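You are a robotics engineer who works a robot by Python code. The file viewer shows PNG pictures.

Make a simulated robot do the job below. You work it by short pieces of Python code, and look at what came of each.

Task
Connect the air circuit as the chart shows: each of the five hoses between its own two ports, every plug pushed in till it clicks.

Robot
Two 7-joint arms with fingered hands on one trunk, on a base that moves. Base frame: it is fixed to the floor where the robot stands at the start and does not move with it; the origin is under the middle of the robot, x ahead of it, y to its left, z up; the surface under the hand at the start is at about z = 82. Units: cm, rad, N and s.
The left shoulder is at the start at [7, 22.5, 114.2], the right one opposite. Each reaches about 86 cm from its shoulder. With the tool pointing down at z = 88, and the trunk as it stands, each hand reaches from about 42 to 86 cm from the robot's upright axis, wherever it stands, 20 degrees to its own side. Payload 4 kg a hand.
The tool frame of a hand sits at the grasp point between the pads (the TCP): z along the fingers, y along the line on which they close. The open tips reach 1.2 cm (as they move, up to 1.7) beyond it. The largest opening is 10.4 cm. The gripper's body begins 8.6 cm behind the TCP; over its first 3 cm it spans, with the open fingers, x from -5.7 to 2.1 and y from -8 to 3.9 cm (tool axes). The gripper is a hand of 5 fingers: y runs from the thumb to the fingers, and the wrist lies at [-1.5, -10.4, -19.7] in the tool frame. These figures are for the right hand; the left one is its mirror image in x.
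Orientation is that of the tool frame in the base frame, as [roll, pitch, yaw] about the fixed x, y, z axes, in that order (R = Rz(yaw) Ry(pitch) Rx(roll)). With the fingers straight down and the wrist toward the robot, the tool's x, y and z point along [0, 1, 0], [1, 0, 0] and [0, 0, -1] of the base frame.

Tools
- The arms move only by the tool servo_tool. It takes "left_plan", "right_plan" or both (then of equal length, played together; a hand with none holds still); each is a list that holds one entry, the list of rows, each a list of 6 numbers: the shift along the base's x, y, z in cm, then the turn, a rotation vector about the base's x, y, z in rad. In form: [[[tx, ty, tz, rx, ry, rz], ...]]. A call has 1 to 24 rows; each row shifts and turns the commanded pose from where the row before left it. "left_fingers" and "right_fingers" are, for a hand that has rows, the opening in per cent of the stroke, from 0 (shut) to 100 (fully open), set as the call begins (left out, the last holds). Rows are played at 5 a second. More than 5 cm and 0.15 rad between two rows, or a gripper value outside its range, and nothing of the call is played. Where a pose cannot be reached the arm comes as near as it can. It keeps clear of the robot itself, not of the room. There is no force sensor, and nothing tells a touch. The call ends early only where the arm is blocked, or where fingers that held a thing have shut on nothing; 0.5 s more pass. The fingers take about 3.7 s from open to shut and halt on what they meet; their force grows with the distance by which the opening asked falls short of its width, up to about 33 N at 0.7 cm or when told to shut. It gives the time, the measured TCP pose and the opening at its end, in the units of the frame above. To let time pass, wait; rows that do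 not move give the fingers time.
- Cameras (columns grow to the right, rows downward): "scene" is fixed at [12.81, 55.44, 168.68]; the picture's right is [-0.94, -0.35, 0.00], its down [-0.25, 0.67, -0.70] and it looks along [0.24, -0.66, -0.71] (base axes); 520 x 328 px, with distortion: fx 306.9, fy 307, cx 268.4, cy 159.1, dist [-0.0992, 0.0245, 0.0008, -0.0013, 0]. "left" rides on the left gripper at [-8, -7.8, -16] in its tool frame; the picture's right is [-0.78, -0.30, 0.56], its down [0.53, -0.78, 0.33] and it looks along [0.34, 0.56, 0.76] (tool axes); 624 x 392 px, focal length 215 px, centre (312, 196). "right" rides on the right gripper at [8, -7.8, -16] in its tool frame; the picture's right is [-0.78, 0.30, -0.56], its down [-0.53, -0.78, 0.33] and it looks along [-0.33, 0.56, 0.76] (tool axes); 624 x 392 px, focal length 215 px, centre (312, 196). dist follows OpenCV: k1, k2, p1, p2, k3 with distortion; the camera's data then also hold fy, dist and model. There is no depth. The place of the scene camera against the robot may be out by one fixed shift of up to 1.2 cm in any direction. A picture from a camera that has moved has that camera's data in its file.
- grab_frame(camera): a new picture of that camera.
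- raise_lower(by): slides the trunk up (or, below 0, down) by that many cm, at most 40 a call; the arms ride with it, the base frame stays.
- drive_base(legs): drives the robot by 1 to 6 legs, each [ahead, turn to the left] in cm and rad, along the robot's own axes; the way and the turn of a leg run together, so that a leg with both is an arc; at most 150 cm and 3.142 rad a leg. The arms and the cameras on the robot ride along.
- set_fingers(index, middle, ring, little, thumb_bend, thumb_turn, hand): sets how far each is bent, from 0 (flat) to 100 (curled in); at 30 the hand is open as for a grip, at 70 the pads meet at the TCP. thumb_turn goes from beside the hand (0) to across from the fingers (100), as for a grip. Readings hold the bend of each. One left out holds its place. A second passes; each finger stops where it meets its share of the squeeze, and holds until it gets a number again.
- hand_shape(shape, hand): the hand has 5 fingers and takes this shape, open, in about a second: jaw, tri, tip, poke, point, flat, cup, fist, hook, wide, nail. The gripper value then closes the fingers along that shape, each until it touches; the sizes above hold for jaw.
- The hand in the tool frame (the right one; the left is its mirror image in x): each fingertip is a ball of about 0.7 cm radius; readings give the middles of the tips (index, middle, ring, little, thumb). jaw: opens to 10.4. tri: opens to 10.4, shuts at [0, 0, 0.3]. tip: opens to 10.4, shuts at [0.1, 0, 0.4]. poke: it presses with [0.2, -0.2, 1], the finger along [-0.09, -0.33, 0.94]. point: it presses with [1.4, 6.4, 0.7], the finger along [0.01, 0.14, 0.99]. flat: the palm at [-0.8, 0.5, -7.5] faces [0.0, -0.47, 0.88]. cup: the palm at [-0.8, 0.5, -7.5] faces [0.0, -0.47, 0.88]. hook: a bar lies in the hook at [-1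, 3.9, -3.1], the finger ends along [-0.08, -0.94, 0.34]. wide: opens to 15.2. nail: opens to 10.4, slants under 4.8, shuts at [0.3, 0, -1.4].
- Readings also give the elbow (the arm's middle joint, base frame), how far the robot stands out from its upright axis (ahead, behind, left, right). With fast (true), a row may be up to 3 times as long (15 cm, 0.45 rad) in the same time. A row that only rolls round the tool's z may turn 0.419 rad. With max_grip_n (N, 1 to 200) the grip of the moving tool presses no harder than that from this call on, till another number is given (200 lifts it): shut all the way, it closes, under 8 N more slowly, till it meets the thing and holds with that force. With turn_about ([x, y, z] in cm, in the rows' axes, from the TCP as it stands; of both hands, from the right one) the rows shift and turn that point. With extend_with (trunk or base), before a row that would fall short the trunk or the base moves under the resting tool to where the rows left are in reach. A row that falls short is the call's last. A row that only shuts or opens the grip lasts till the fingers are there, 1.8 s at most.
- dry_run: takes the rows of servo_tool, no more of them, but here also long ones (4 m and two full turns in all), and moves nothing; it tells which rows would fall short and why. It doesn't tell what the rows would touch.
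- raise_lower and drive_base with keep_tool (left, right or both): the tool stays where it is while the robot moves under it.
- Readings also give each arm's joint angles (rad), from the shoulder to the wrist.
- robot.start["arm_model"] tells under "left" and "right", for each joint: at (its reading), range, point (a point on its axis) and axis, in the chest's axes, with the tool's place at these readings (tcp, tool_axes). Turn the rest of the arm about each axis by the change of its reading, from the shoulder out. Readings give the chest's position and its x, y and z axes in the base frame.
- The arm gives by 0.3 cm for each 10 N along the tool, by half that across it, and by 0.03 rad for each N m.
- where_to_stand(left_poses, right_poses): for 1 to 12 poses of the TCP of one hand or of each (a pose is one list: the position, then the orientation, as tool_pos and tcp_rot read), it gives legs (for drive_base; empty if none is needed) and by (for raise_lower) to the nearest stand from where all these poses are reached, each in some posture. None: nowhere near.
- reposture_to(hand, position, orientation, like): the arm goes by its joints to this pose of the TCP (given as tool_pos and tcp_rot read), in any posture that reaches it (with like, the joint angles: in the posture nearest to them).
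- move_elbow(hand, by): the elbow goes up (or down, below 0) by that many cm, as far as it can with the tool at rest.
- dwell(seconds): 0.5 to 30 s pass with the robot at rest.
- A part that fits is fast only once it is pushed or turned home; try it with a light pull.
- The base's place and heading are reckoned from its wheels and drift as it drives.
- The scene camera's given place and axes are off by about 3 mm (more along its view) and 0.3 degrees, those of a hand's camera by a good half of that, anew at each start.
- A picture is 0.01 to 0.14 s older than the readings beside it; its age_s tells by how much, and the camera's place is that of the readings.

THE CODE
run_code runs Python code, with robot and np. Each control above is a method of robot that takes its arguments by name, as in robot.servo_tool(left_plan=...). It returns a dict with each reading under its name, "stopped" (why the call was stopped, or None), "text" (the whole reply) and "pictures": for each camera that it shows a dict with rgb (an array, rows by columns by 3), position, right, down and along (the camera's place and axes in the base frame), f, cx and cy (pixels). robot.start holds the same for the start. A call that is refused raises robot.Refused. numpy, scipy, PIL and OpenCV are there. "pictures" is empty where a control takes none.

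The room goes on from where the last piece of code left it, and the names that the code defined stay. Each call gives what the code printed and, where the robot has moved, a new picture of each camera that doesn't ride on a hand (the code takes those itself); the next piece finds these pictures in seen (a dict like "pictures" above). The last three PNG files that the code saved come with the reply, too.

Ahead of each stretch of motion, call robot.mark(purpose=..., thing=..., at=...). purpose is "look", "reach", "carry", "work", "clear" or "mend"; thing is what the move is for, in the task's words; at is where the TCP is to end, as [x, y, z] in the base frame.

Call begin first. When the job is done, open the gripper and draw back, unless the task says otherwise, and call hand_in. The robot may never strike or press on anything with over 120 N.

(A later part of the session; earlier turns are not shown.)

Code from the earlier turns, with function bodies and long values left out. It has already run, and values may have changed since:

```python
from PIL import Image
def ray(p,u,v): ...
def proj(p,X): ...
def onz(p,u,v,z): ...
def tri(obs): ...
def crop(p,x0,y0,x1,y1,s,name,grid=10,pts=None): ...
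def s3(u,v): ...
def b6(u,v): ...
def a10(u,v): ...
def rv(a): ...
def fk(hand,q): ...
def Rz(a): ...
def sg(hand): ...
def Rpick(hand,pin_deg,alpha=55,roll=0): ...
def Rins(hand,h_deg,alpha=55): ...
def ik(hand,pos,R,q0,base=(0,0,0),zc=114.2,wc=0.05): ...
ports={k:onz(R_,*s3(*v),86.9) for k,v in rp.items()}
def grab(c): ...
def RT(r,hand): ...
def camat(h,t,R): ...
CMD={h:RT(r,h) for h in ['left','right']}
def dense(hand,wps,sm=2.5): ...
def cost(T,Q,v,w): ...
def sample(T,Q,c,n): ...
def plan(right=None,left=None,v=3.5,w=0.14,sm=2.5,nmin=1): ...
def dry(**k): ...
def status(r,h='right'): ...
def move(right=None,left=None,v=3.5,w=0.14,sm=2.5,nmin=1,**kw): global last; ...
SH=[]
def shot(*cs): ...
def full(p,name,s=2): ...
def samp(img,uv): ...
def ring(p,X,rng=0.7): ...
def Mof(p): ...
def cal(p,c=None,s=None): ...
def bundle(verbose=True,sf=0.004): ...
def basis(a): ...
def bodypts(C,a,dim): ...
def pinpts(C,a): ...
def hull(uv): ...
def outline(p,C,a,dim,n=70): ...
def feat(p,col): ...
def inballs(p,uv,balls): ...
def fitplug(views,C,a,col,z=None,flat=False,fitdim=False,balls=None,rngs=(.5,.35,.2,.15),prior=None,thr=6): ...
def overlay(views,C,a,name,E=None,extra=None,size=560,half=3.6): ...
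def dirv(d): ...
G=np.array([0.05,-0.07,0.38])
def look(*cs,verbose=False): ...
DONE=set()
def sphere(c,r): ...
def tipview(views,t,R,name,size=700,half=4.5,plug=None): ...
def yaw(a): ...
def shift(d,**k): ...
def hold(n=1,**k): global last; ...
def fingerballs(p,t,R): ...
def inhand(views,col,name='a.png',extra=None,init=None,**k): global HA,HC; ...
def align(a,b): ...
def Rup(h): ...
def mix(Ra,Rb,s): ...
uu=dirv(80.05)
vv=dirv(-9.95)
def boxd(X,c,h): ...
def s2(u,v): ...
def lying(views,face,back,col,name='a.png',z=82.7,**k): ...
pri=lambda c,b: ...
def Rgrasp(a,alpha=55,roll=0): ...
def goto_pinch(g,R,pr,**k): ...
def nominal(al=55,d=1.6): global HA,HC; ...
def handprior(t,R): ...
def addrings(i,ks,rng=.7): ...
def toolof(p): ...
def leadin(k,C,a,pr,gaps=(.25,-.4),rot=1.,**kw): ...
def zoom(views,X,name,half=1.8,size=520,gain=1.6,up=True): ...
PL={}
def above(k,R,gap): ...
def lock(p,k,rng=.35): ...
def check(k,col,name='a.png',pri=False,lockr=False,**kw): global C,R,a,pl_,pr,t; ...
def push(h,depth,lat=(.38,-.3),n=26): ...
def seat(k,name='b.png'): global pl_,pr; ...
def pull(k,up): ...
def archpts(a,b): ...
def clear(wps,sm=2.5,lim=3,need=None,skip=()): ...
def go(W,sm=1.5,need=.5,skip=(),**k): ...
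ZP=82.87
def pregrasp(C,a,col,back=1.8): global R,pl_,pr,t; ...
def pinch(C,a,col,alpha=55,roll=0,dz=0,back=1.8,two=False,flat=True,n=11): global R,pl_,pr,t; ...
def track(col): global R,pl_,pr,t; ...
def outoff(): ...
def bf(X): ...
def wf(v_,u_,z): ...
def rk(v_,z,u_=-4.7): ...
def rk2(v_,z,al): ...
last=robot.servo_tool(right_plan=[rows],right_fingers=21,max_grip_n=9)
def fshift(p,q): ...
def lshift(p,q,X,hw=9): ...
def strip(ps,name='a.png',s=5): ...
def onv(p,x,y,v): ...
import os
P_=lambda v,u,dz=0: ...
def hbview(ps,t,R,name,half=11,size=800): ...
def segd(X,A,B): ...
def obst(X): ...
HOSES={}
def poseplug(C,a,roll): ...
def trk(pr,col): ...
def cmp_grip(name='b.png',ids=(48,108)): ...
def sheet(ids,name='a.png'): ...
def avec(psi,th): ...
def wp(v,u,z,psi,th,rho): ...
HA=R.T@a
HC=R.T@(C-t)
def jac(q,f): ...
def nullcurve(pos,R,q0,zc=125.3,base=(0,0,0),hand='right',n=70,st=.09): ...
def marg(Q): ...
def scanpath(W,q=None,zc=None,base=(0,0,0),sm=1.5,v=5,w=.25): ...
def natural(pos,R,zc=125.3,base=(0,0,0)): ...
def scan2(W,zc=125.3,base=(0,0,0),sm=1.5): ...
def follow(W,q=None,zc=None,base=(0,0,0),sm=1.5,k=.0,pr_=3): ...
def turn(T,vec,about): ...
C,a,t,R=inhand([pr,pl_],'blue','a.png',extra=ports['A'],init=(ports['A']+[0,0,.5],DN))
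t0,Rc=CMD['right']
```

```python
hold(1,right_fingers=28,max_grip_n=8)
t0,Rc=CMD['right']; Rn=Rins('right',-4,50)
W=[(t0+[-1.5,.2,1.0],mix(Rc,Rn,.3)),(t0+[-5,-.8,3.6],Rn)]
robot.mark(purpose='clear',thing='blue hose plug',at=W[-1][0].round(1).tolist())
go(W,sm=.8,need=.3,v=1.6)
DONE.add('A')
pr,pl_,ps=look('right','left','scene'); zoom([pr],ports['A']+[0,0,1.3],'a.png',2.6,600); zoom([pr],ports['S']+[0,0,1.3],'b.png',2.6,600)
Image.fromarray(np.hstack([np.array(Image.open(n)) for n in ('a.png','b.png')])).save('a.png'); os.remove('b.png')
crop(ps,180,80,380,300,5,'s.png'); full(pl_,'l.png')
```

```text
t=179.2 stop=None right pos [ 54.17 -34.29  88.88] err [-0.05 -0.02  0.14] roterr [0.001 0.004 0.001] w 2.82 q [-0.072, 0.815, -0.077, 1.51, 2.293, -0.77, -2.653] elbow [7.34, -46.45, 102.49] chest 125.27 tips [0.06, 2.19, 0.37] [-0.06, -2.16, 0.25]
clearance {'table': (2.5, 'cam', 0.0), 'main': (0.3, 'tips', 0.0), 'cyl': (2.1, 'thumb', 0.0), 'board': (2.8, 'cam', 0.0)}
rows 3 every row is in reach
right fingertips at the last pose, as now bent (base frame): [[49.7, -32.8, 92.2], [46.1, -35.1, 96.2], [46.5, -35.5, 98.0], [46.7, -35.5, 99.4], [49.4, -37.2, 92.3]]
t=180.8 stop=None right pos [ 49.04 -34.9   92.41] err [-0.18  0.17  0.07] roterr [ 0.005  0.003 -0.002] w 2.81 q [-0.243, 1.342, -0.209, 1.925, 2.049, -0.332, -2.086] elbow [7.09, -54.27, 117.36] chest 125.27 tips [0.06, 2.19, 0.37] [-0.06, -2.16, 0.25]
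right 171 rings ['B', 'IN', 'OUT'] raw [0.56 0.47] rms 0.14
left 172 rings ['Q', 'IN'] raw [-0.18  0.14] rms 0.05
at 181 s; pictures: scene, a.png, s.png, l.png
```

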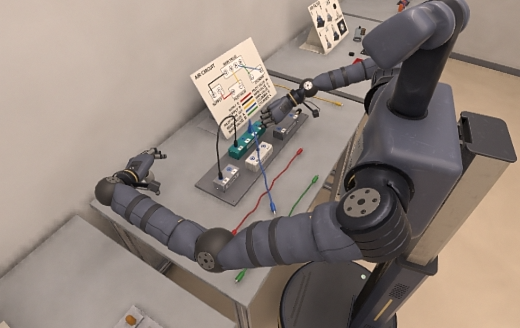

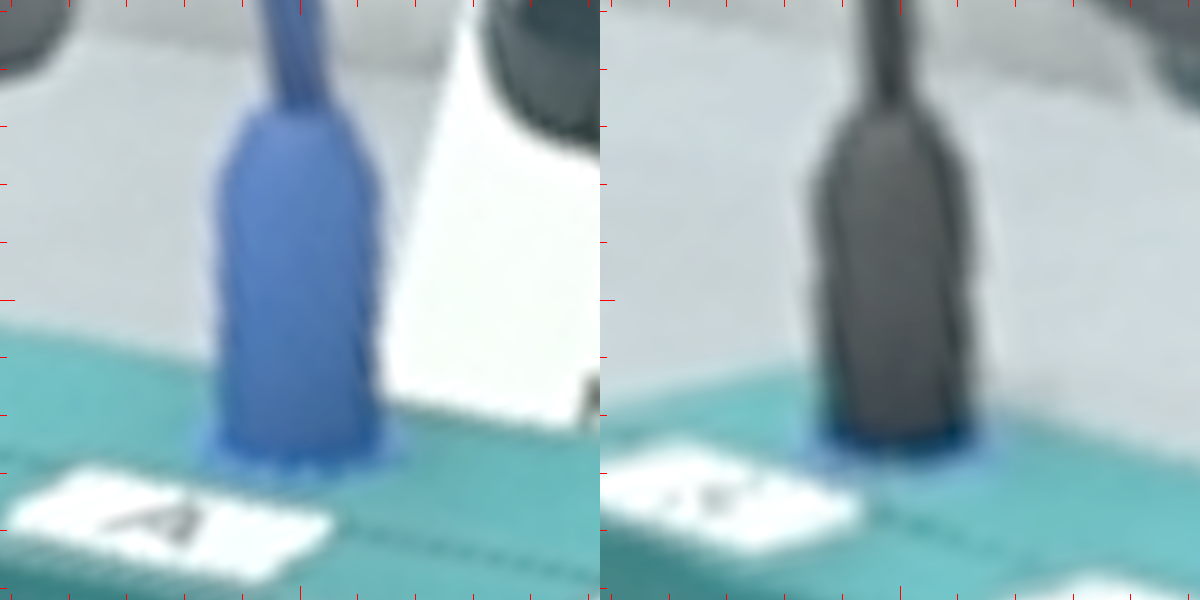

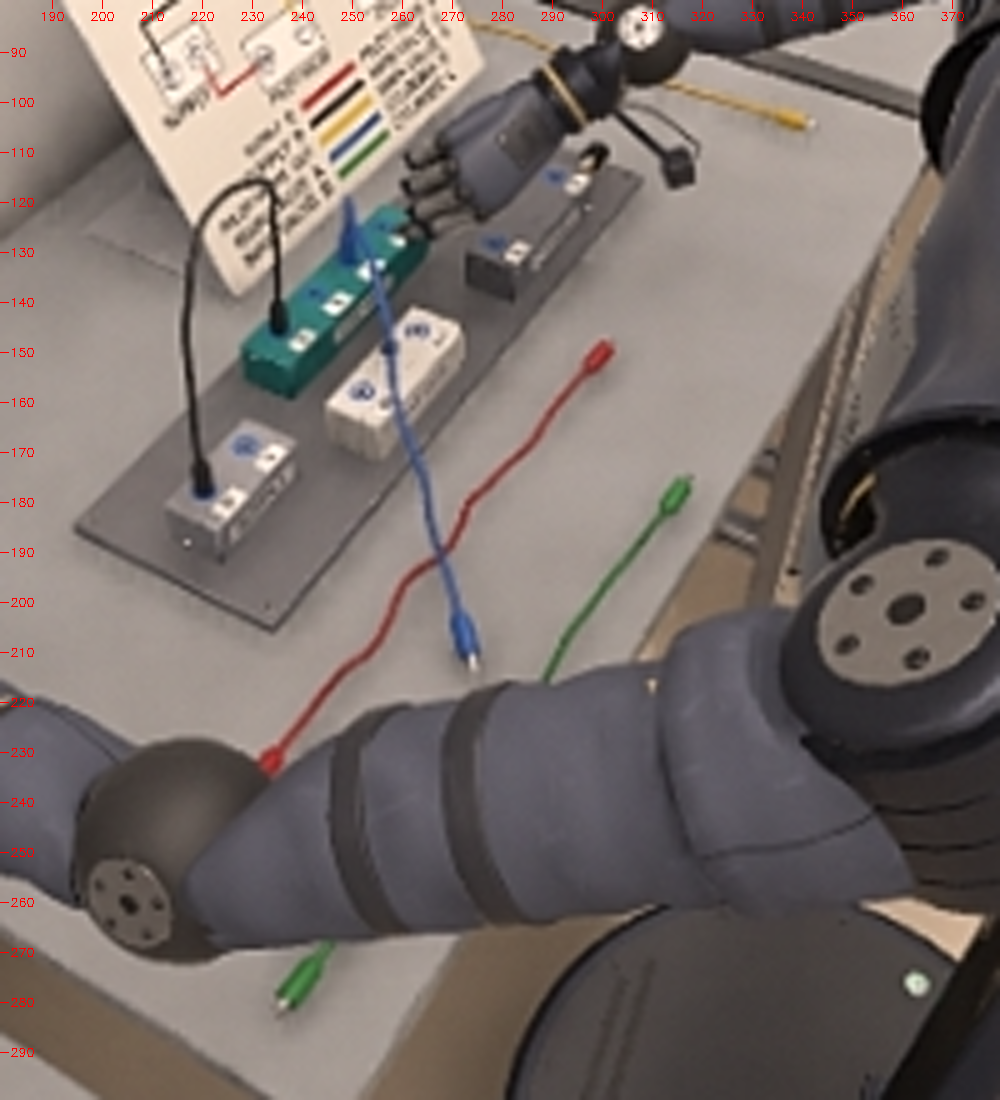

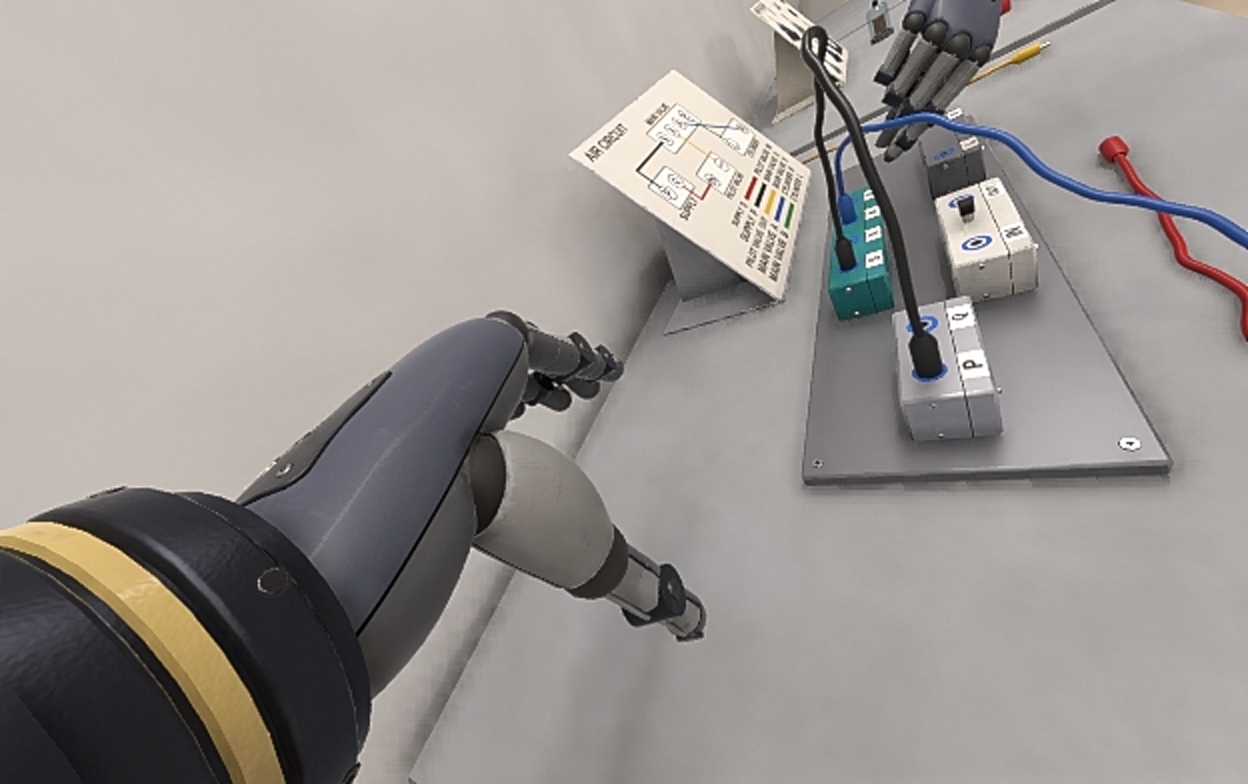

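```python
def onplane(p,x,y,A,B):
    n=np.cross(B-A,[0,0,1.]); o,d=ray(p,x,y); return o+d*((A-o)@n)/(d@n)
def densify(P,st=.7):
    P=np.array(P); s=np.r_[0,np.cumsum(np.linalg.norm(np.diff(P,axis=0),axis=1))]; q=np.arange(0,s[-1],st)
    from scipy.interpolate import CubicSpline
    return CubicSpline(s,P)(q)
FB=onz(ps,273.4,210.3,ZP+.1); print('blue far',FB.round(1),bf(FB).round(1))
Pb=[ports['A'],ports['A']+[0,0,3]]+[onplane(pl_,*s2(*q),ports['A'],FB) for q in [(842,150),(880,125),(930,117),(1000,135),(1050,176),(1110,196),(1200,212),(1245,242)]]+[FB]
print(np.round(Pb,1)); HOSES['blue']=densify(Pb)
C,a=PL['greenR']; print(C,a,bf(C))
Rp=Rgrasp(a,55,0); g=C-1.55*a
t0,Rc=CMD['right']
W=[(t0+[-8,-1,2],mix(Rc,Rp,.25)),(g+[1,-4,6]-Rp@G,mix(Rc,Rp,.9)),(g+[0,0,2.5]-Rp@G,Rp),(g+[0,0,1.6]-Rp@G,Rp)]
clear(W,sm=1.5); dry(right=W,sm=1.5);
```

```text
blue far [32. -2. 83.] [-18.4  34.9  83. ]
[[ 54.7 -33.3  87.3]
 [ 54.7 -33.3  90.3]
 [ 53.6 -31.8  95.1]
 [ 50.8 -27.8  96.7]
 [ 48.1 -24.1  96.5]
 [ 45.3 -20.2  94.4]
 [ 43.6 -17.9  91.1]
 [ 41.7 -15.4  89.5]
 [ 39.4 -12.2  88.4]
 [ 38.4 -10.7  86.6]
 [ 32.   -2.   83. ]]
[ 23.053 -22.736  82.749] [-0.249 -0.968 -0.032] [-23.67  12.92  82.75]
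clearance {'table': (1.5, 'tips', 0.98)}
rows 16 every row is in reach
right fingertips at the last pose, as now bent (base frame): [[21.3, -20.5, 84.5], [24.7, -17.7, 88.3], [25.4, -16.0, 88.1], [25.8, -14.8, 88.0], [25.5, -21.5, 84.5]]
at 181 s; pictures: scene
```

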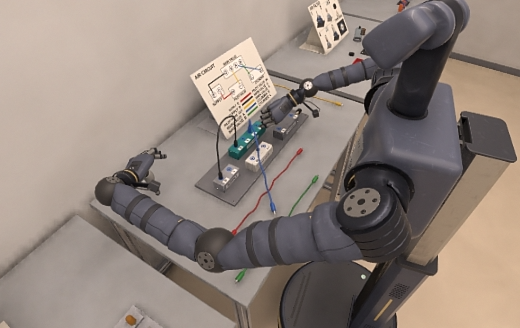

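```python
robot.mark(purpose='reach',thing='green hose plug',at=(g-Rp@G+[0,0,.3]).round(1).tolist())
move(right=W,sm=1.5,right_fingers=19,max_grip_n=11)
C,a=pregrasp(C,a,'green',1.55); print('reading pinch',RT(last,'right')[0]+R@G)
```

```text
t=186.4 stop=None right pos [ 23.27 -20.82  84.66] err [-0.16  0.16 -0.03] roterr [-0.003  0.     0.001] w 1.75 q [1.033, 0.634, -1.77, 1.92, 1.67, -1.728, -1.321] elbow [30.73, -40.46, 110.7] chest 125.34 tips [0.01, 1.75, 0.38] [0.01, -1.73, 0.28]
left 175 rings ['Q', 'IN'] raw [-0.14 -0.63] rms 0.08
green face [ 23.1  -22.71  82.87] axis [-0.223 -0.975  0.   ] yaw -102.9 n [33] med 0.05 
pinch [ 23.323 -21.048  84.492] goal [ 23.446 -21.198  82.87 ]
reading pinch [ 23.276 -21.08   84.37 ]
at 186 s; pictures: scene, a.png
```

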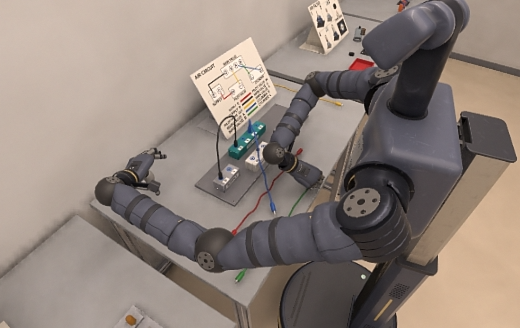

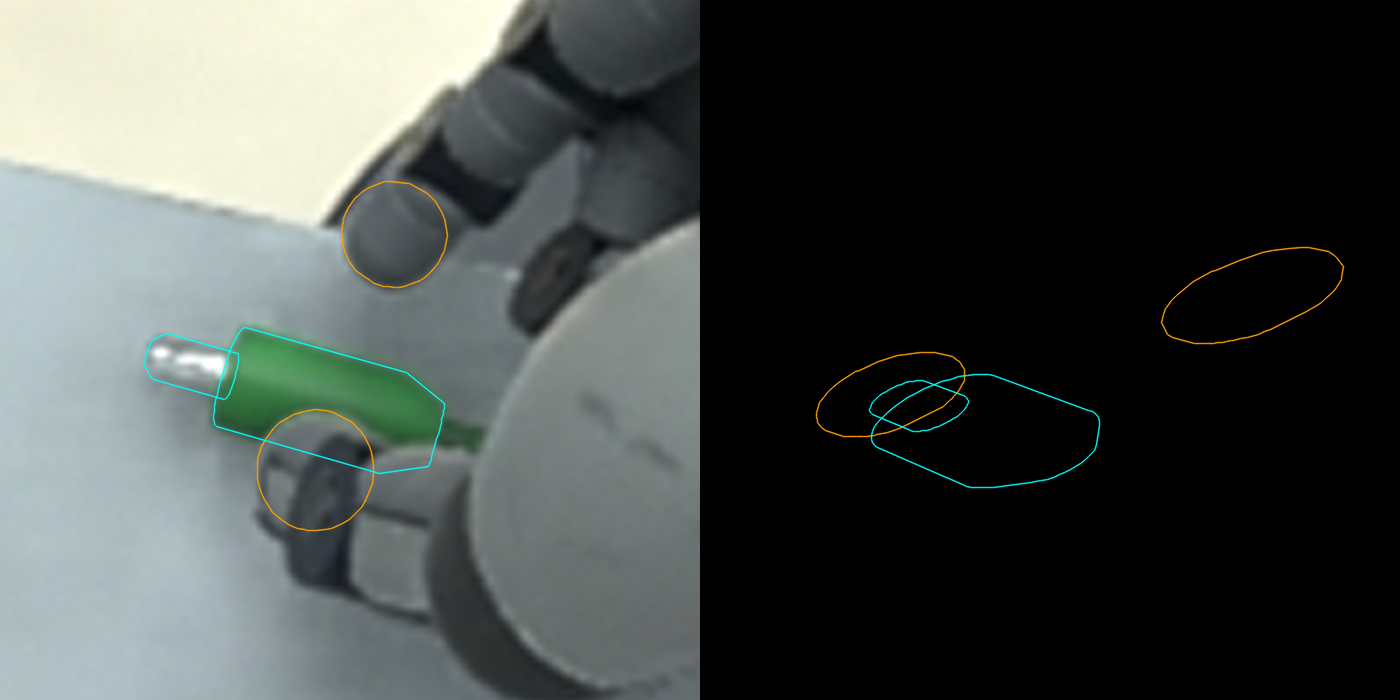

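```python
t0,Rc=CMD['right']
move(right=[(t0+[.22,-.17,-.6],Rc),(t0+[.22,-.17,-1.4],Rc)],v=.75,sm=0)
hold(1,right_fingers=0,max_grip_n=11); print(last['right_bend'])
pr=look('right'); t,R=toolof(pr); tr=RT(last,'right')[0]; print((t+R@G).round(2),(tr+R@G).round(2))
nominal(55,1.55); inhand([pr],'green','a.png',z=ZP+t[2]-tr[2],flat=True); print('e',outoff()); sheet([122,48,len(SH)-1])
```

```text
t=187.1 stop=None right pos [ 23.74 -21.02  83.31] err [0.09 0.13 0.02] roterr [ 0.    -0.001  0.   ] w 1.75 q [1.016, 0.627, -1.778, 1.878, 1.648, -1.714, -1.354] elbow [30.33, -40.25, 110.21] chest 125.34 tips [0.01, 1.75, 0.38] [0.01, -1.73, 0.28]
t=188.4 stop=None right pos [ 23.76 -21.02  83.32] err [0.11 0.13 0.03] roterr [ 0.    -0.001  0.   ] w 0.88 q [1.016, 0.628, -1.778, 1.88, 1.648, -1.714, -1.354] elbow [30.33, -40.25, 110.21] chest 125.34 tips [0.16, 1.11, 0.4] [-0.01, -1.19, 0.25]
[66.0, 97.0, 99.0, 100.0, 66.0, 100.0]
[ 23.63 -21.25  83.1 ] [ 23.77 -21.28  83.03]
green face [ 23.38 -22.78  82.94] axis [-0.144 -0.99   0.   ] yaw -98.3 n [22] med 0.05 
in tool: face [ 1.26 -0.21  1.36] axis [ 0.833 -0.106  0.544] alpha 56.9 pinch behind face 1.55 off [ 0.08 -0.03 -0.13] | tip [ 23.2  -23.97  82.94]
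e 0.1591163025277477
at 188 s; pictures: scene, a.png
```

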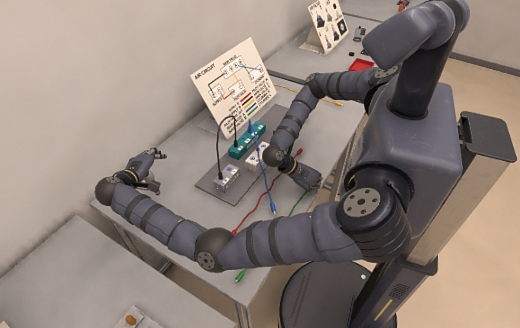

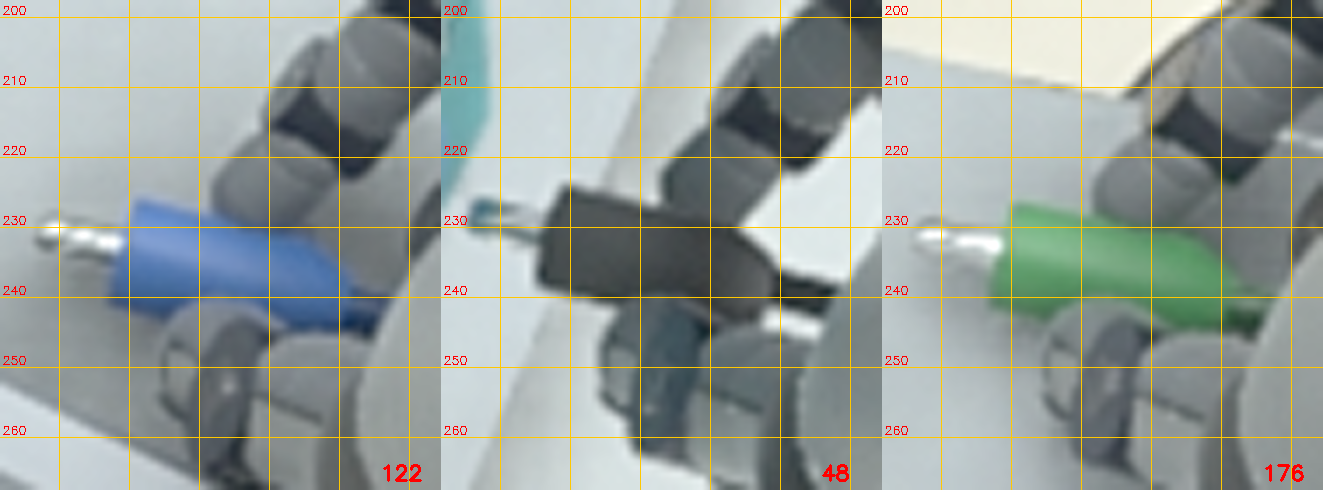

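```python
def sety(y,pr):
    global HC
    t,R=toolof(pr); d_=HC-1.5*HA-R.T@(pr['position']-t); d_/=np.linalg.norm(d_); HC=HC+d_*((y-(HC-1.5*HA)[1])/d_[1]); print('e',round(outoff(),2))
sety(0.,pr)
ZB=83.17
WD=[(CMD['right'][0]+[0,0,1.],CMD['right'][1]),wp(-21.3,4,84.6,-85,0,-3),wp(-10.3,-8,84.6,-72,0,-12),wp(-3.9,-20.8,84.4,-77,0,-15)]
WB=[wp(-3.9,-20.8,83.8,-77,0,-15),wp(-6.5,-18.5,86.2,-77,12,-25),wp(-7.5,-14.5,88.2,-78,30,-42),wp(-5.5,-11,91.5,-75,38,-52),wp(2,-5,92.5,-65,52,-72),wp(7.7,1,92.5,-55,76,-100),wp(9.3,3,91.1,-50,90,-122)]
clear(WD+WB[:1],sm=.5); clear(WD+WB,sm=1.2); dry(right=WD+WB,sm=1.2);
```

```text
e 0.27
clearance {'table': (0.1, 'tips', 0.0), 'cyl': (0.9, 'thumb', 0.84), 'rod': (0.5, 'thumb', 0.98), 'board': (0.4, 'tips', 0.98)}
clearance {'table': (0.1, 'tips', 0.0), 'cyl': (0.9, 'thumb', 0.41), 'rod': (1.0, 'tips', 0.46), 'plugA': (2.8, 'tips', 0.99), 'board': (0.8, 'tips', 0.47), 'blue': (2.8, 'tips', 0.99)}
rows 29 right hand would fall short: row 18, 19, 20, 21, 22 (row 18: joint 3, 7 at its end (1 is at the shoulder); short by 2.1 cm and 0.087 rad; another posture of the arm reaches the last pose; with extend_with the robot looks for a place from which the rows are in reach)
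right fingertips at the last pose, as now bent (base frame): [[53.3, -37.0, 91.3], [49.4, -39.4, 95.0], [49.7, -40.0, 96.9], [49.9, -40.1, 98.1], [53.7, -39.3, 91.2]]
at 188 s; pictures: scene
```

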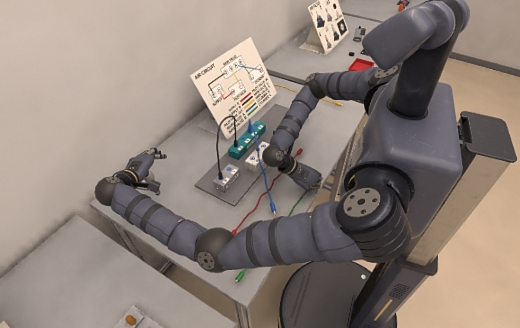

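```python
def short(o): return o['text'].split('\n')[0][:150]
def qdry(W,sm=1.2,v=2.2,w=.11):
    rows,Ts,Qs=plan(right=W,sm=sm,v=v,w=w)['right']
    if len(rows)>24:
        ix=np.round(np.linspace(0,len(rows),25)).astype(int); Ts=Ts[ix];Qs=Qs[ix]; rows=np.c_[np.diff(Ts,axis=0),(Qs[1:]*Qs[:-1].inv()).as_rotvec()]
    return short(robot.dry_run(right_plan=[rows.tolist()]))
VB=[[(-6,-18.5,86.4,-77,10,-25),(-5.8,-14.5,90.5,-76,24,-40),(1,-7,92.5,-68,38,-62),(7.5,0,92.5,-56,62,-98),(9.3,3,91.1,-50,90,-122)],
    [(-6,-18.5,86.4,-77,12,-22),(-5.8,-13,90.5,-76,28,-36),(1,-5,92.5,-68,42,-55),(7.5,1,92.5,-56,66,-95),(9.3,3,91.1,-50,90,-122)],
    [(-6.5,-18,86.2,-77,13,-24),(-7,-12.5,88.5,-78,30,-40),(-5,-8,91.7,-75,36,-48),(3,-2,92.5,-65,47,-68),(8,2,92.5,-55,68,-102),(9.3,3,91.1,-50,90,-122)]]
for V in VB: print(qdry(WD+WB[:1]+[wp(*x) for x in V]))
```

```text
right hand would fall short: row 20 (row 20: joint 7 at its end (1 is at the shoulder); short by 3.1 cm and 0.209 rad; another posture of the arm reac
every row is in reach
every row is in reach
at 188 s; pictures: scene
```

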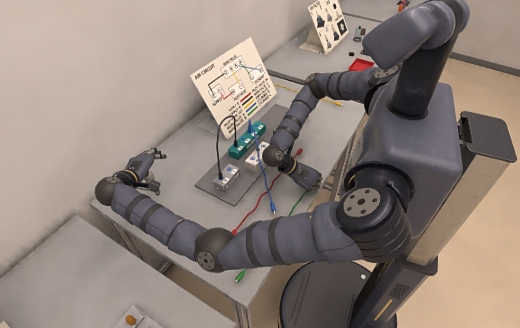

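```python
robot.mark(purpose='carry',thing='green hose plug',at=WD[-1][0].round(1).tolist())
go(WD,sm=1.,need=.4,v=2.4)
pr,pl_,ps=look('right','left','scene'); t,R=toolof(pr); tr=RT(last,'right')[0]
C,a=trk(pr,'green'); print('mid cam',bf(C-1.5*a),'reading',bf(C-1.5*a+tr-t))
full(pr,'r.png'); zoom([pl_,cal(SH[125])],wf(-4,-21,84.5),'b.png',3.5,600,gain=2.); crop(ps,215,85,345,225,6,'s.png')
```

```text
clearance {'table': (0.1, 'tips', 0.0), 'cyl': (0.9, 'thumb', 0.84), 'rod': (0.9, 'tips', 0.95), 'board': (0.8, 'tips', 0.98)}
rows 14 every row is in reach
right fingertips at the last pose, as now bent (base frame): [[35.6, -59.5, 84.6], [35.4, -55.6, 89.1], [35.6, -53.7, 89.0], [35.5, -52.5, 89.0], [37.8, -59.0, 85.1]]
t=192.7 stop=None right pos [ 36.48 -59.19  84.94] err [-0.04 -0.11 -0.01] roterr [-0.004 -0.004  0.   ] w 0.85 q [1.283, 1.302, -1.922, 1.609, 1.134, -1.499, -2.532] elbow [16.75, -54.1, 121.27] chest 125.14 tips [0.16, 1.11, 0.4] [0.11, -1.2, 0.36]
left 178 rings ['Q', 'IN', 'OUT'] raw [-0.04 -1.02] rms 0.11
green face [ 36.94 -60.79  84.46] axis [ 0.192 -0.981 -0.005] yaw -78.9 n [21] med 0.06 
image: face [288.91 233.37] was [289.15 233.91] mid [304.47 237.  ] was [304.86 237.05]
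mid cam [ -3.95 -20.77  84.46] reading [ -3.9  -20.95  84.39]
at 193 s; pictures: scene, r.png, b.png, s.png
```

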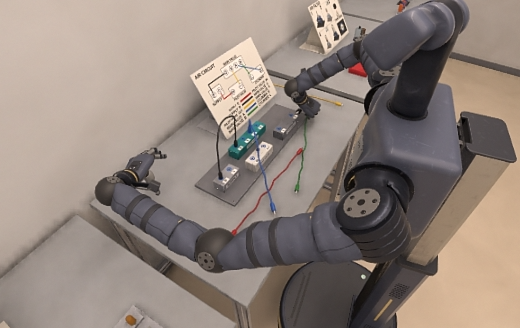

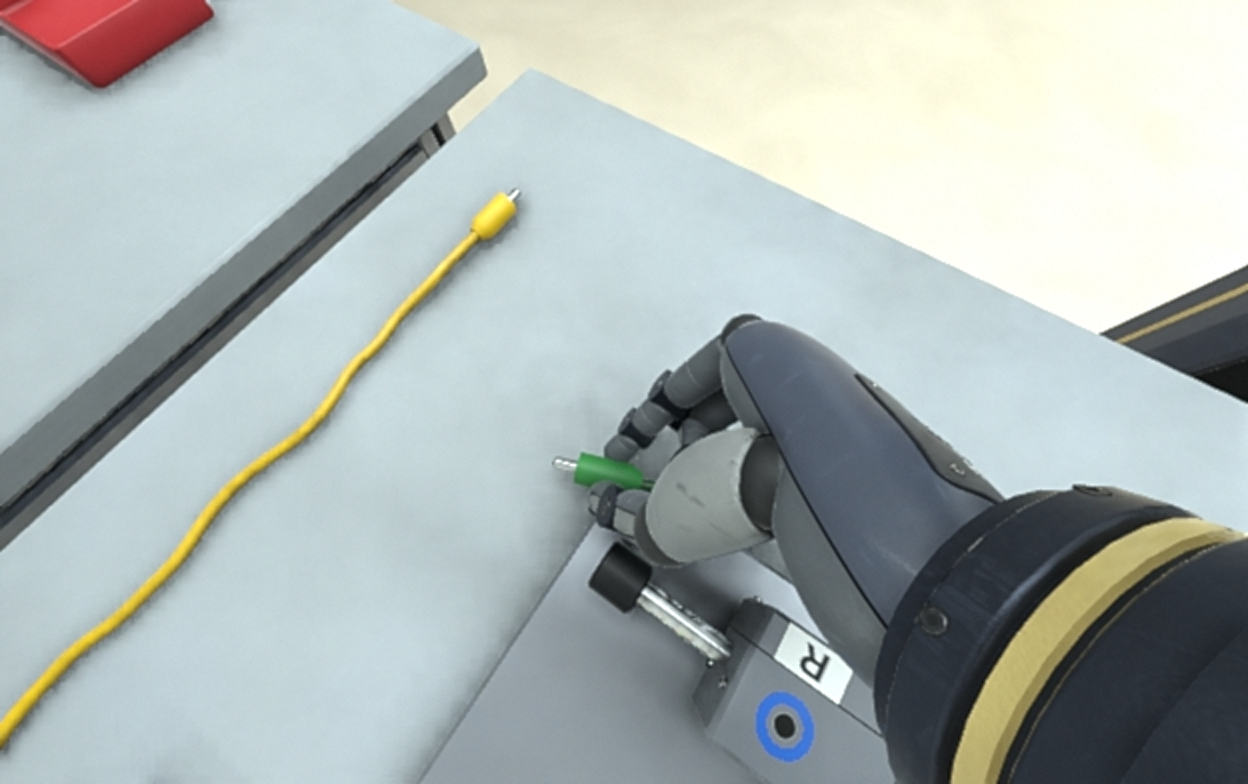

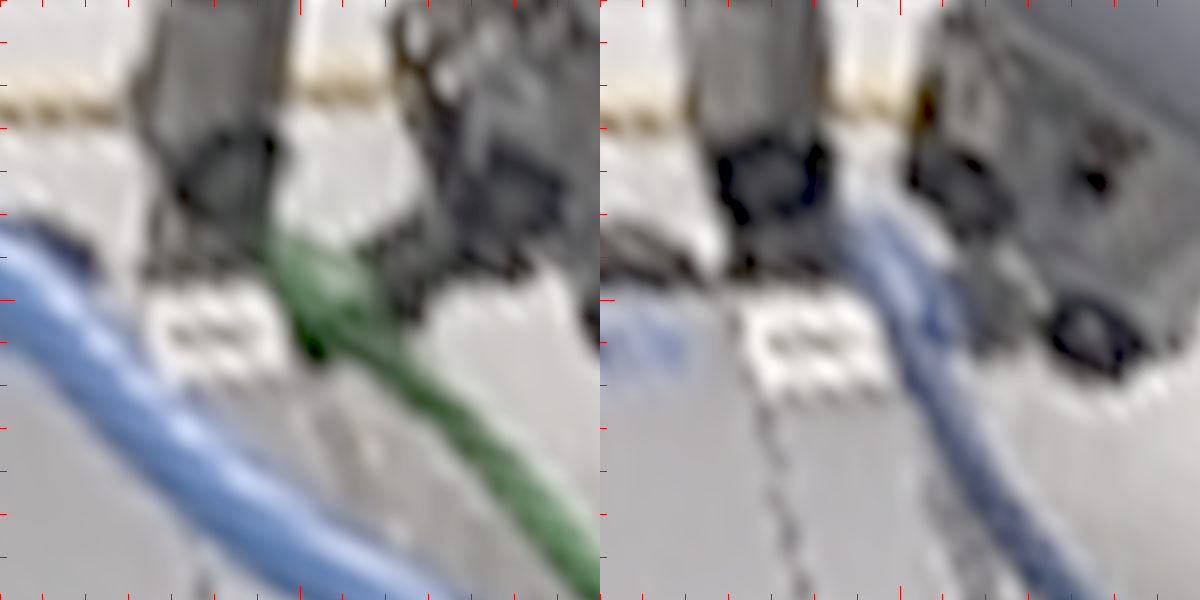

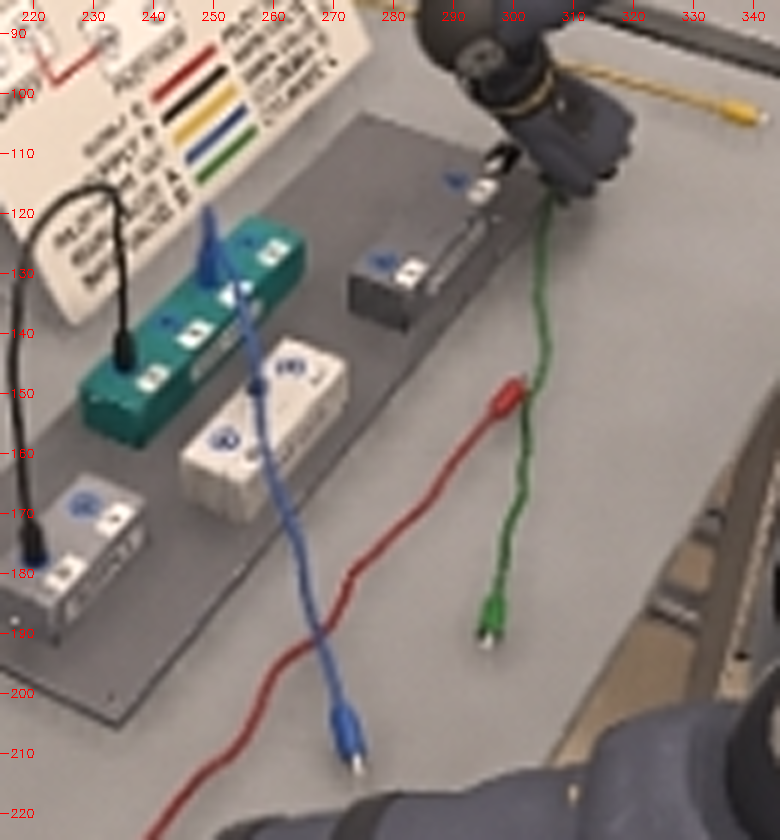

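```python
E_=[bf(onz(pr,*s2(*q),ZB)) for q in [(588,531),(500,661),(421,782)]]; print(np.round(E_,2),'R ring',bf(onz(pr,*s2(785,726),87.33)).round(2))
du=E_[0][1]-bf(C-1.85*a)[1]; print(du)
shift(np.array([0,0,-.55])+.1*vv+du*uu,v=.5)
hold(1,right_fingers=17)
pr,pl_=look('right','left'); i0=len(SH)-2; C,a=trk(pr,'green')
tr,R=RT(last,'right'); print('G reading',bf(tr+R@G))
sheet([177,i0,127]); zoom([pl_,cal(SH[128])],wf(-4,-21,84.5),'b.png',3.5,600,gain=2.)
```

```text
[[ -1.34 -20.26  83.17]
 [  5.13 -20.28  83.17]
 [ 10.15 -20.2   83.17]] R ring [ -0.12 -10.88  87.33]
0.17999999999999972
t=193.5 stop=None right pos [ 36.74 -58.99  84.55] err [ 0.09 -0.07  0.15] roterr [-0.004 -0.001 -0.   ] w 0.86 q [1.272, 1.288, -1.923, 1.597, 1.134, -1.489, -2.525] elbow [17.54, -53.85, 121.17] chest 125.14 tips [0.16, 1.11, 0.4] [0.19, -1.33, 0.26]
t=195.0 stop=None right pos [ 36.73 -58.99  84.57] err [ 0.08 -0.07  0.17] roterr [-0.004 -0.001 -0.   ] w 1.42 q [1.272, 1.288, -1.923, 1.599, 1.134, -1.489, -2.525] elbow [17.54, -53.85, 121.17] chest 125.14 tips [0.02, 1.55, 0.48] [0.18, -1.54, 0.28]
left 181 rings ['Q', 'IN', 'OUT'] raw [-0.14 -0.89] rms 0.13
green face [ 37.19 -60.74  84.06] axis [ 0.221 -0.975  0.004] yaw -77.3 n [31] med 0.05 
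image: face [287.35 234.52] was [289.15 233.91] mid [303.06 237.74] was [304.86 237.05]
G reading [ -3.73 -20.62  84.3 ]
at 195 s; pictures: scene, a.png, b.png
```

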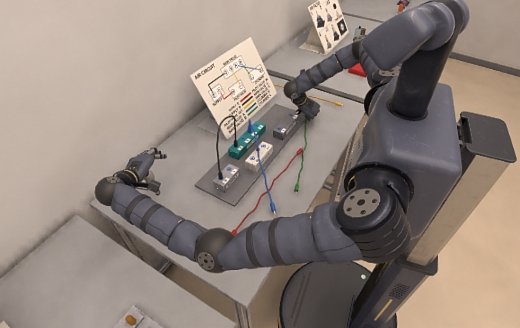

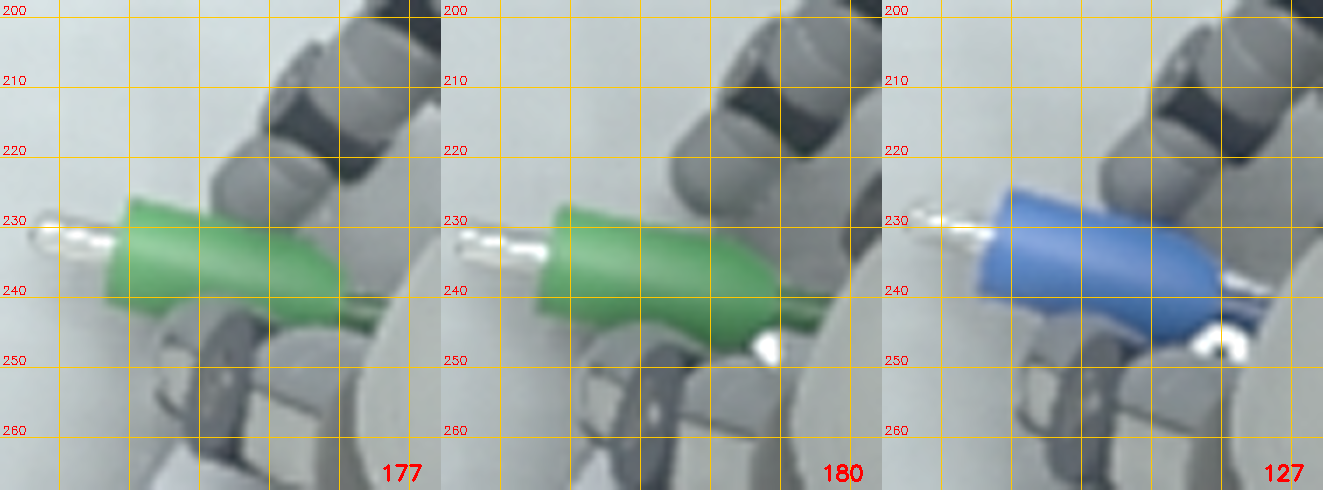

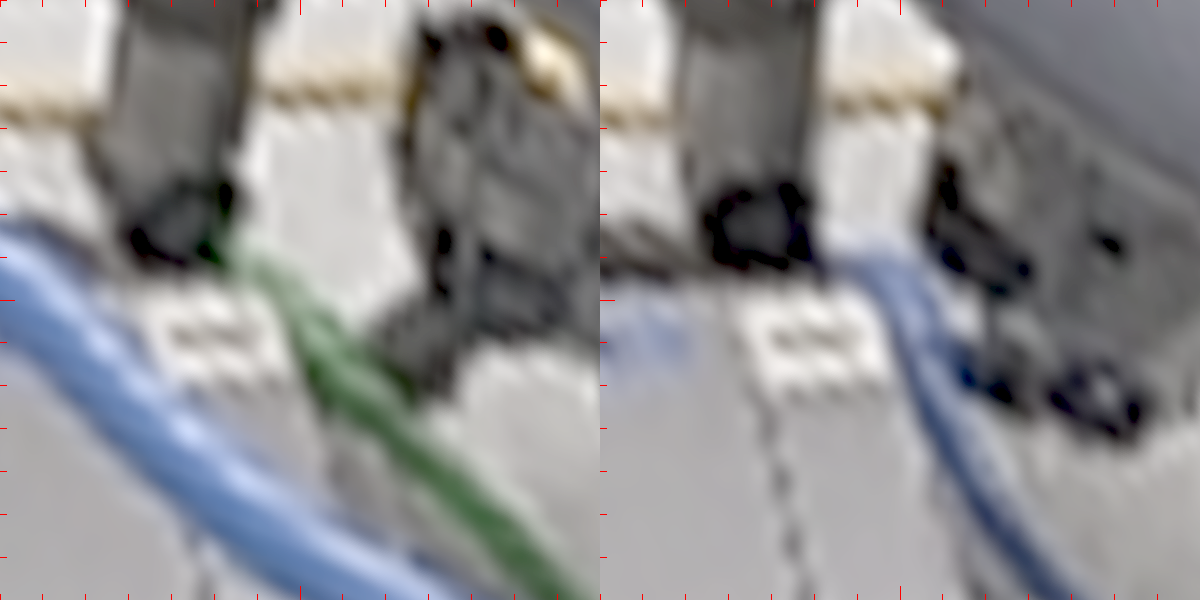

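```python
d=np.array([0,0,-.4])+.22*vv+.08*a
robot.mark(purpose='reach',thing='green hose plug',at=(tr+d).round(1).tolist())
shift(d,v=.5); tr,R=RT(last,'right'); print('G reading',bf(tr+R@G))
pr=look('right'); i1=len(SH)-1; C,a=trk(pr,'green')
if 83.82<(tr+R@G)[2]<84.06:
    hold(1,right_fingers=0,max_grip_n=7); pr,pl_=look('right','left'); C,a=trk(pr,'green'); sheet([i1,len(SH)-2,137,48]); zoom([pl_,cal(SH[181])],wf(-4,-21,84.5),'b.png',3.5,600,gain=2.)
```

```text
t=195.7 stop=None right pos [ 36.74 -58.91  84.24] err [-0.14  0.13  0.24] roterr [-0.003 -0.003 -0.   ] w 1.42 q [1.267, 1.281, -1.925, 1.587, 1.134, -1.48, -2.525] elbow [17.53, -53.68, 121.16] chest 125.12 tips [0.02, 1.55, 0.48] [0.1, -1.49, 0.29]
G reading [ -3.73 -20.54  83.97]
green face [ 37.09 -60.91  83.64] axis [ 0.219 -0.976  0.005] yaw -77.4 n [27] med 0.14 
image: face [288.27 231.94] was [289.15 233.91] mid [303.86 235.13] was [304.86 237.05]
t=197.0 stop=None right pos [ 36.91 -58.95  84.11] err [0.03 0.09 0.11] roterr [-0.003 -0.003 -0.   ] w 1.18 q [1.265, 1.279, -1.925, 1.585, 1.134, -1.48, -2.527] elbow [17.53, -53.68, 121.16] chest 125.12 tips [0.15, 1.2, 0.46] [0.15, -1.29, 0.3]
left 184 rings ['Q', 'IN'] raw [-0.04 -0.89] rms 0.05
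green face [ 37.18 -60.85  83.58] axis [ 0.222 -0.975  0.005] yaw -77.2 n [22] med 0.15 
image: face [288.28 231.9 ] was [289.15 233.91] mid [303.87 235.08] was [304.86 237.05]
at 197 s; pictures: scene, a.png, b.png
```

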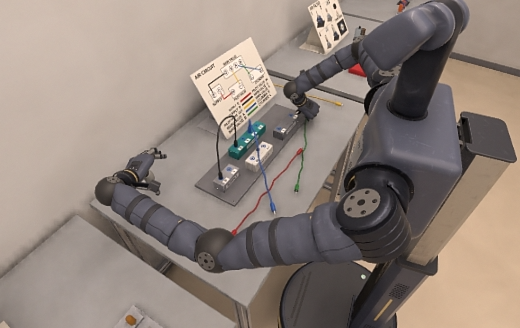

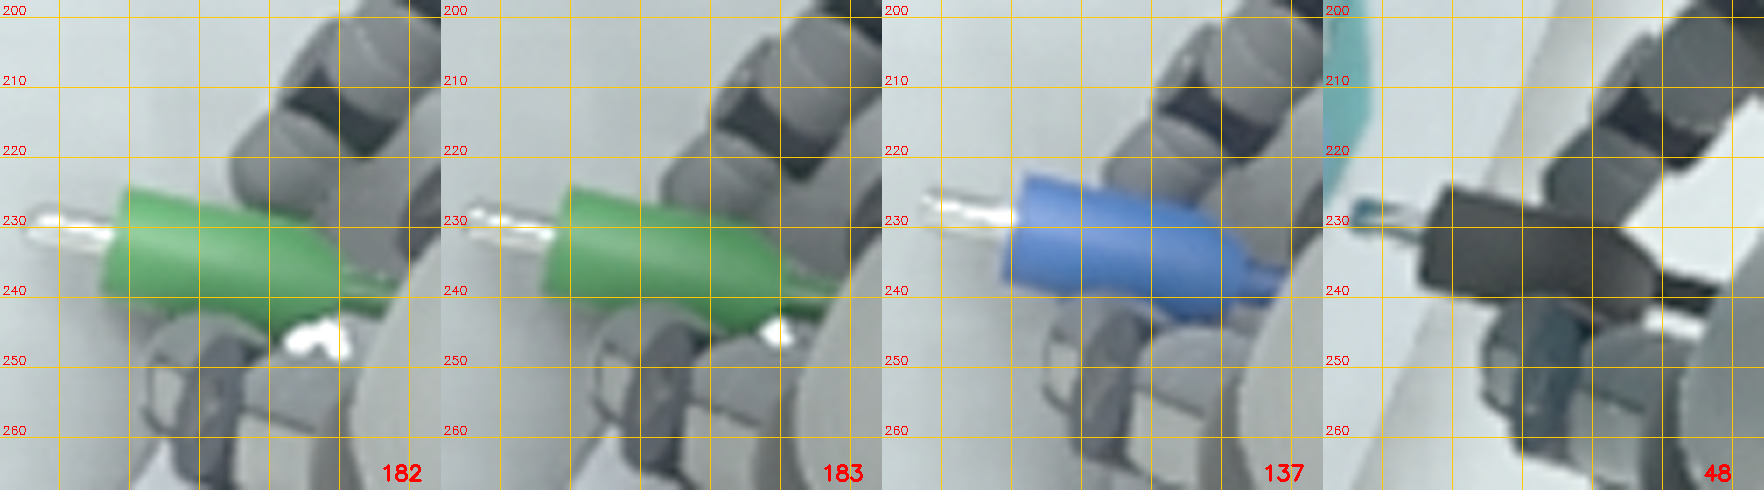

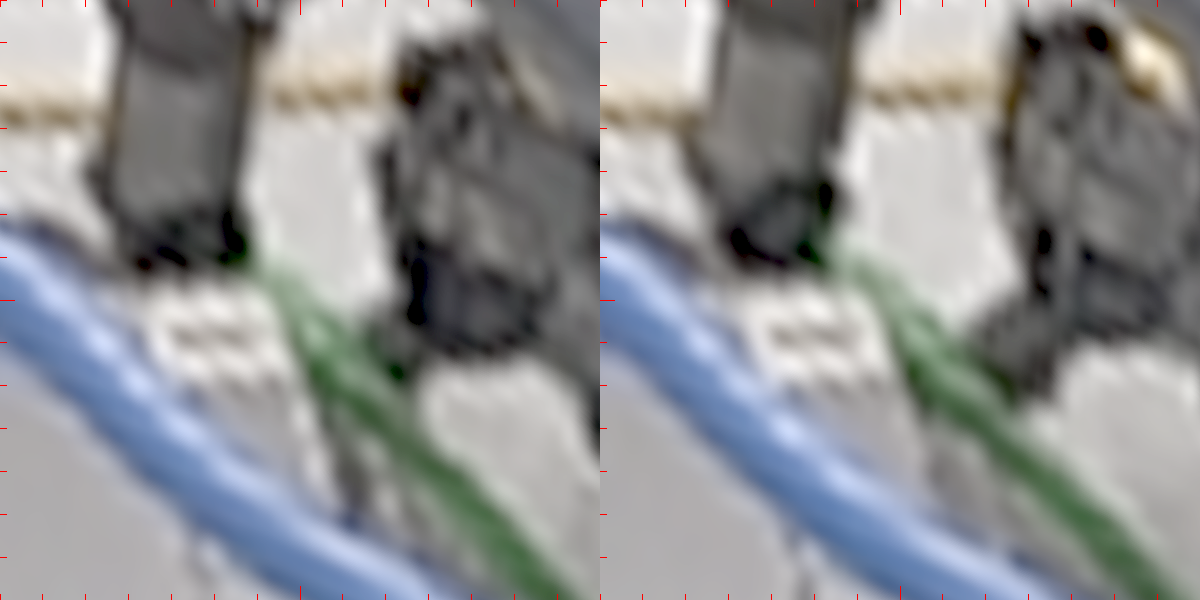

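```python
t,R=toolof(pr); HC=R.T@(C-t); HA=R.T@a; sety(.0,pr)
robot.mark(purpose='carry',thing='green hose plug',at=(ports['B']+[0,0,4]).round(1).tolist())
def firstok(cands,sm=1.2,v=2.2,w=.11,need=.4,skip=(),**k):
    for W in cands:
        clear(W,sm=sm,need=need,skip=skip); s=qdry(W,sm,v,w); print(s)
        if s.startswith('every'): move(right=W,sm=sm,v=v,w=w,**k); return True
    return False
up=[(CMD['right'][0]+[-.1,0,.9],CMD['right'][1])]
if firstok([up+[wp(*x) for x in V] for V in (VB[2],VB[1])],v=2.,w=.1,right_fingers=0,max_grip_n=12):
    check('B','green'); sheet([183,len(SH)-2,146],'c.png')
```

```text
e -0.09
clearance {'table': (0.4, 'tips', 0.0), 'cyl': (2.3, 'tips', 0.25), 'rod': (0.0, 'thumb', 0.0), 'plugA': (2.7, 'tips', 0.98), 'board': (-0.1, 'tips', 0.0), 'blue': (2.7, 'tips', 0.98)}
every row is in reach
t=203.8 stop=None right pos [ 53.6  -38.31  91.57] err [-0.02 -0.04  0.05] roterr [ 0.002 -0.001 -0.003] w 1.29 q [0.058, 1.133, -0.302, 1.504, 2.409, -0.805, -2.658] elbow [9.76, -52.0, 110.85] chest 125.25 tips [0.12, 1.2, 0.46] [-0.14, -1.44, 0.25]
left 186 rings ['Q', 'IN'] raw [-0.11 -0.93] rms 0.11
green face [ 53.98 -38.4   89.74] axis [ 0.146 -0.06  -0.987] yaw -22.4 n [24, 8] med 0.1 
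in tool: face [ 1.3  -0.42  1.34] axis [ 0.74  -0.18   0.648] alpha 48.8 pinch behind face 1.61 off [-0.06  0.06  0.08] | tip [ 54.15 -38.47  88.55]
>> tip-port [ 0.32 -0.28  1.23] face gap 2.41 tilt [ 8.4 -3.5] tool-cmd [-0.09  0.05  0.08]
at 204 s; pictures: scene, a.png, b.png, c.png
```

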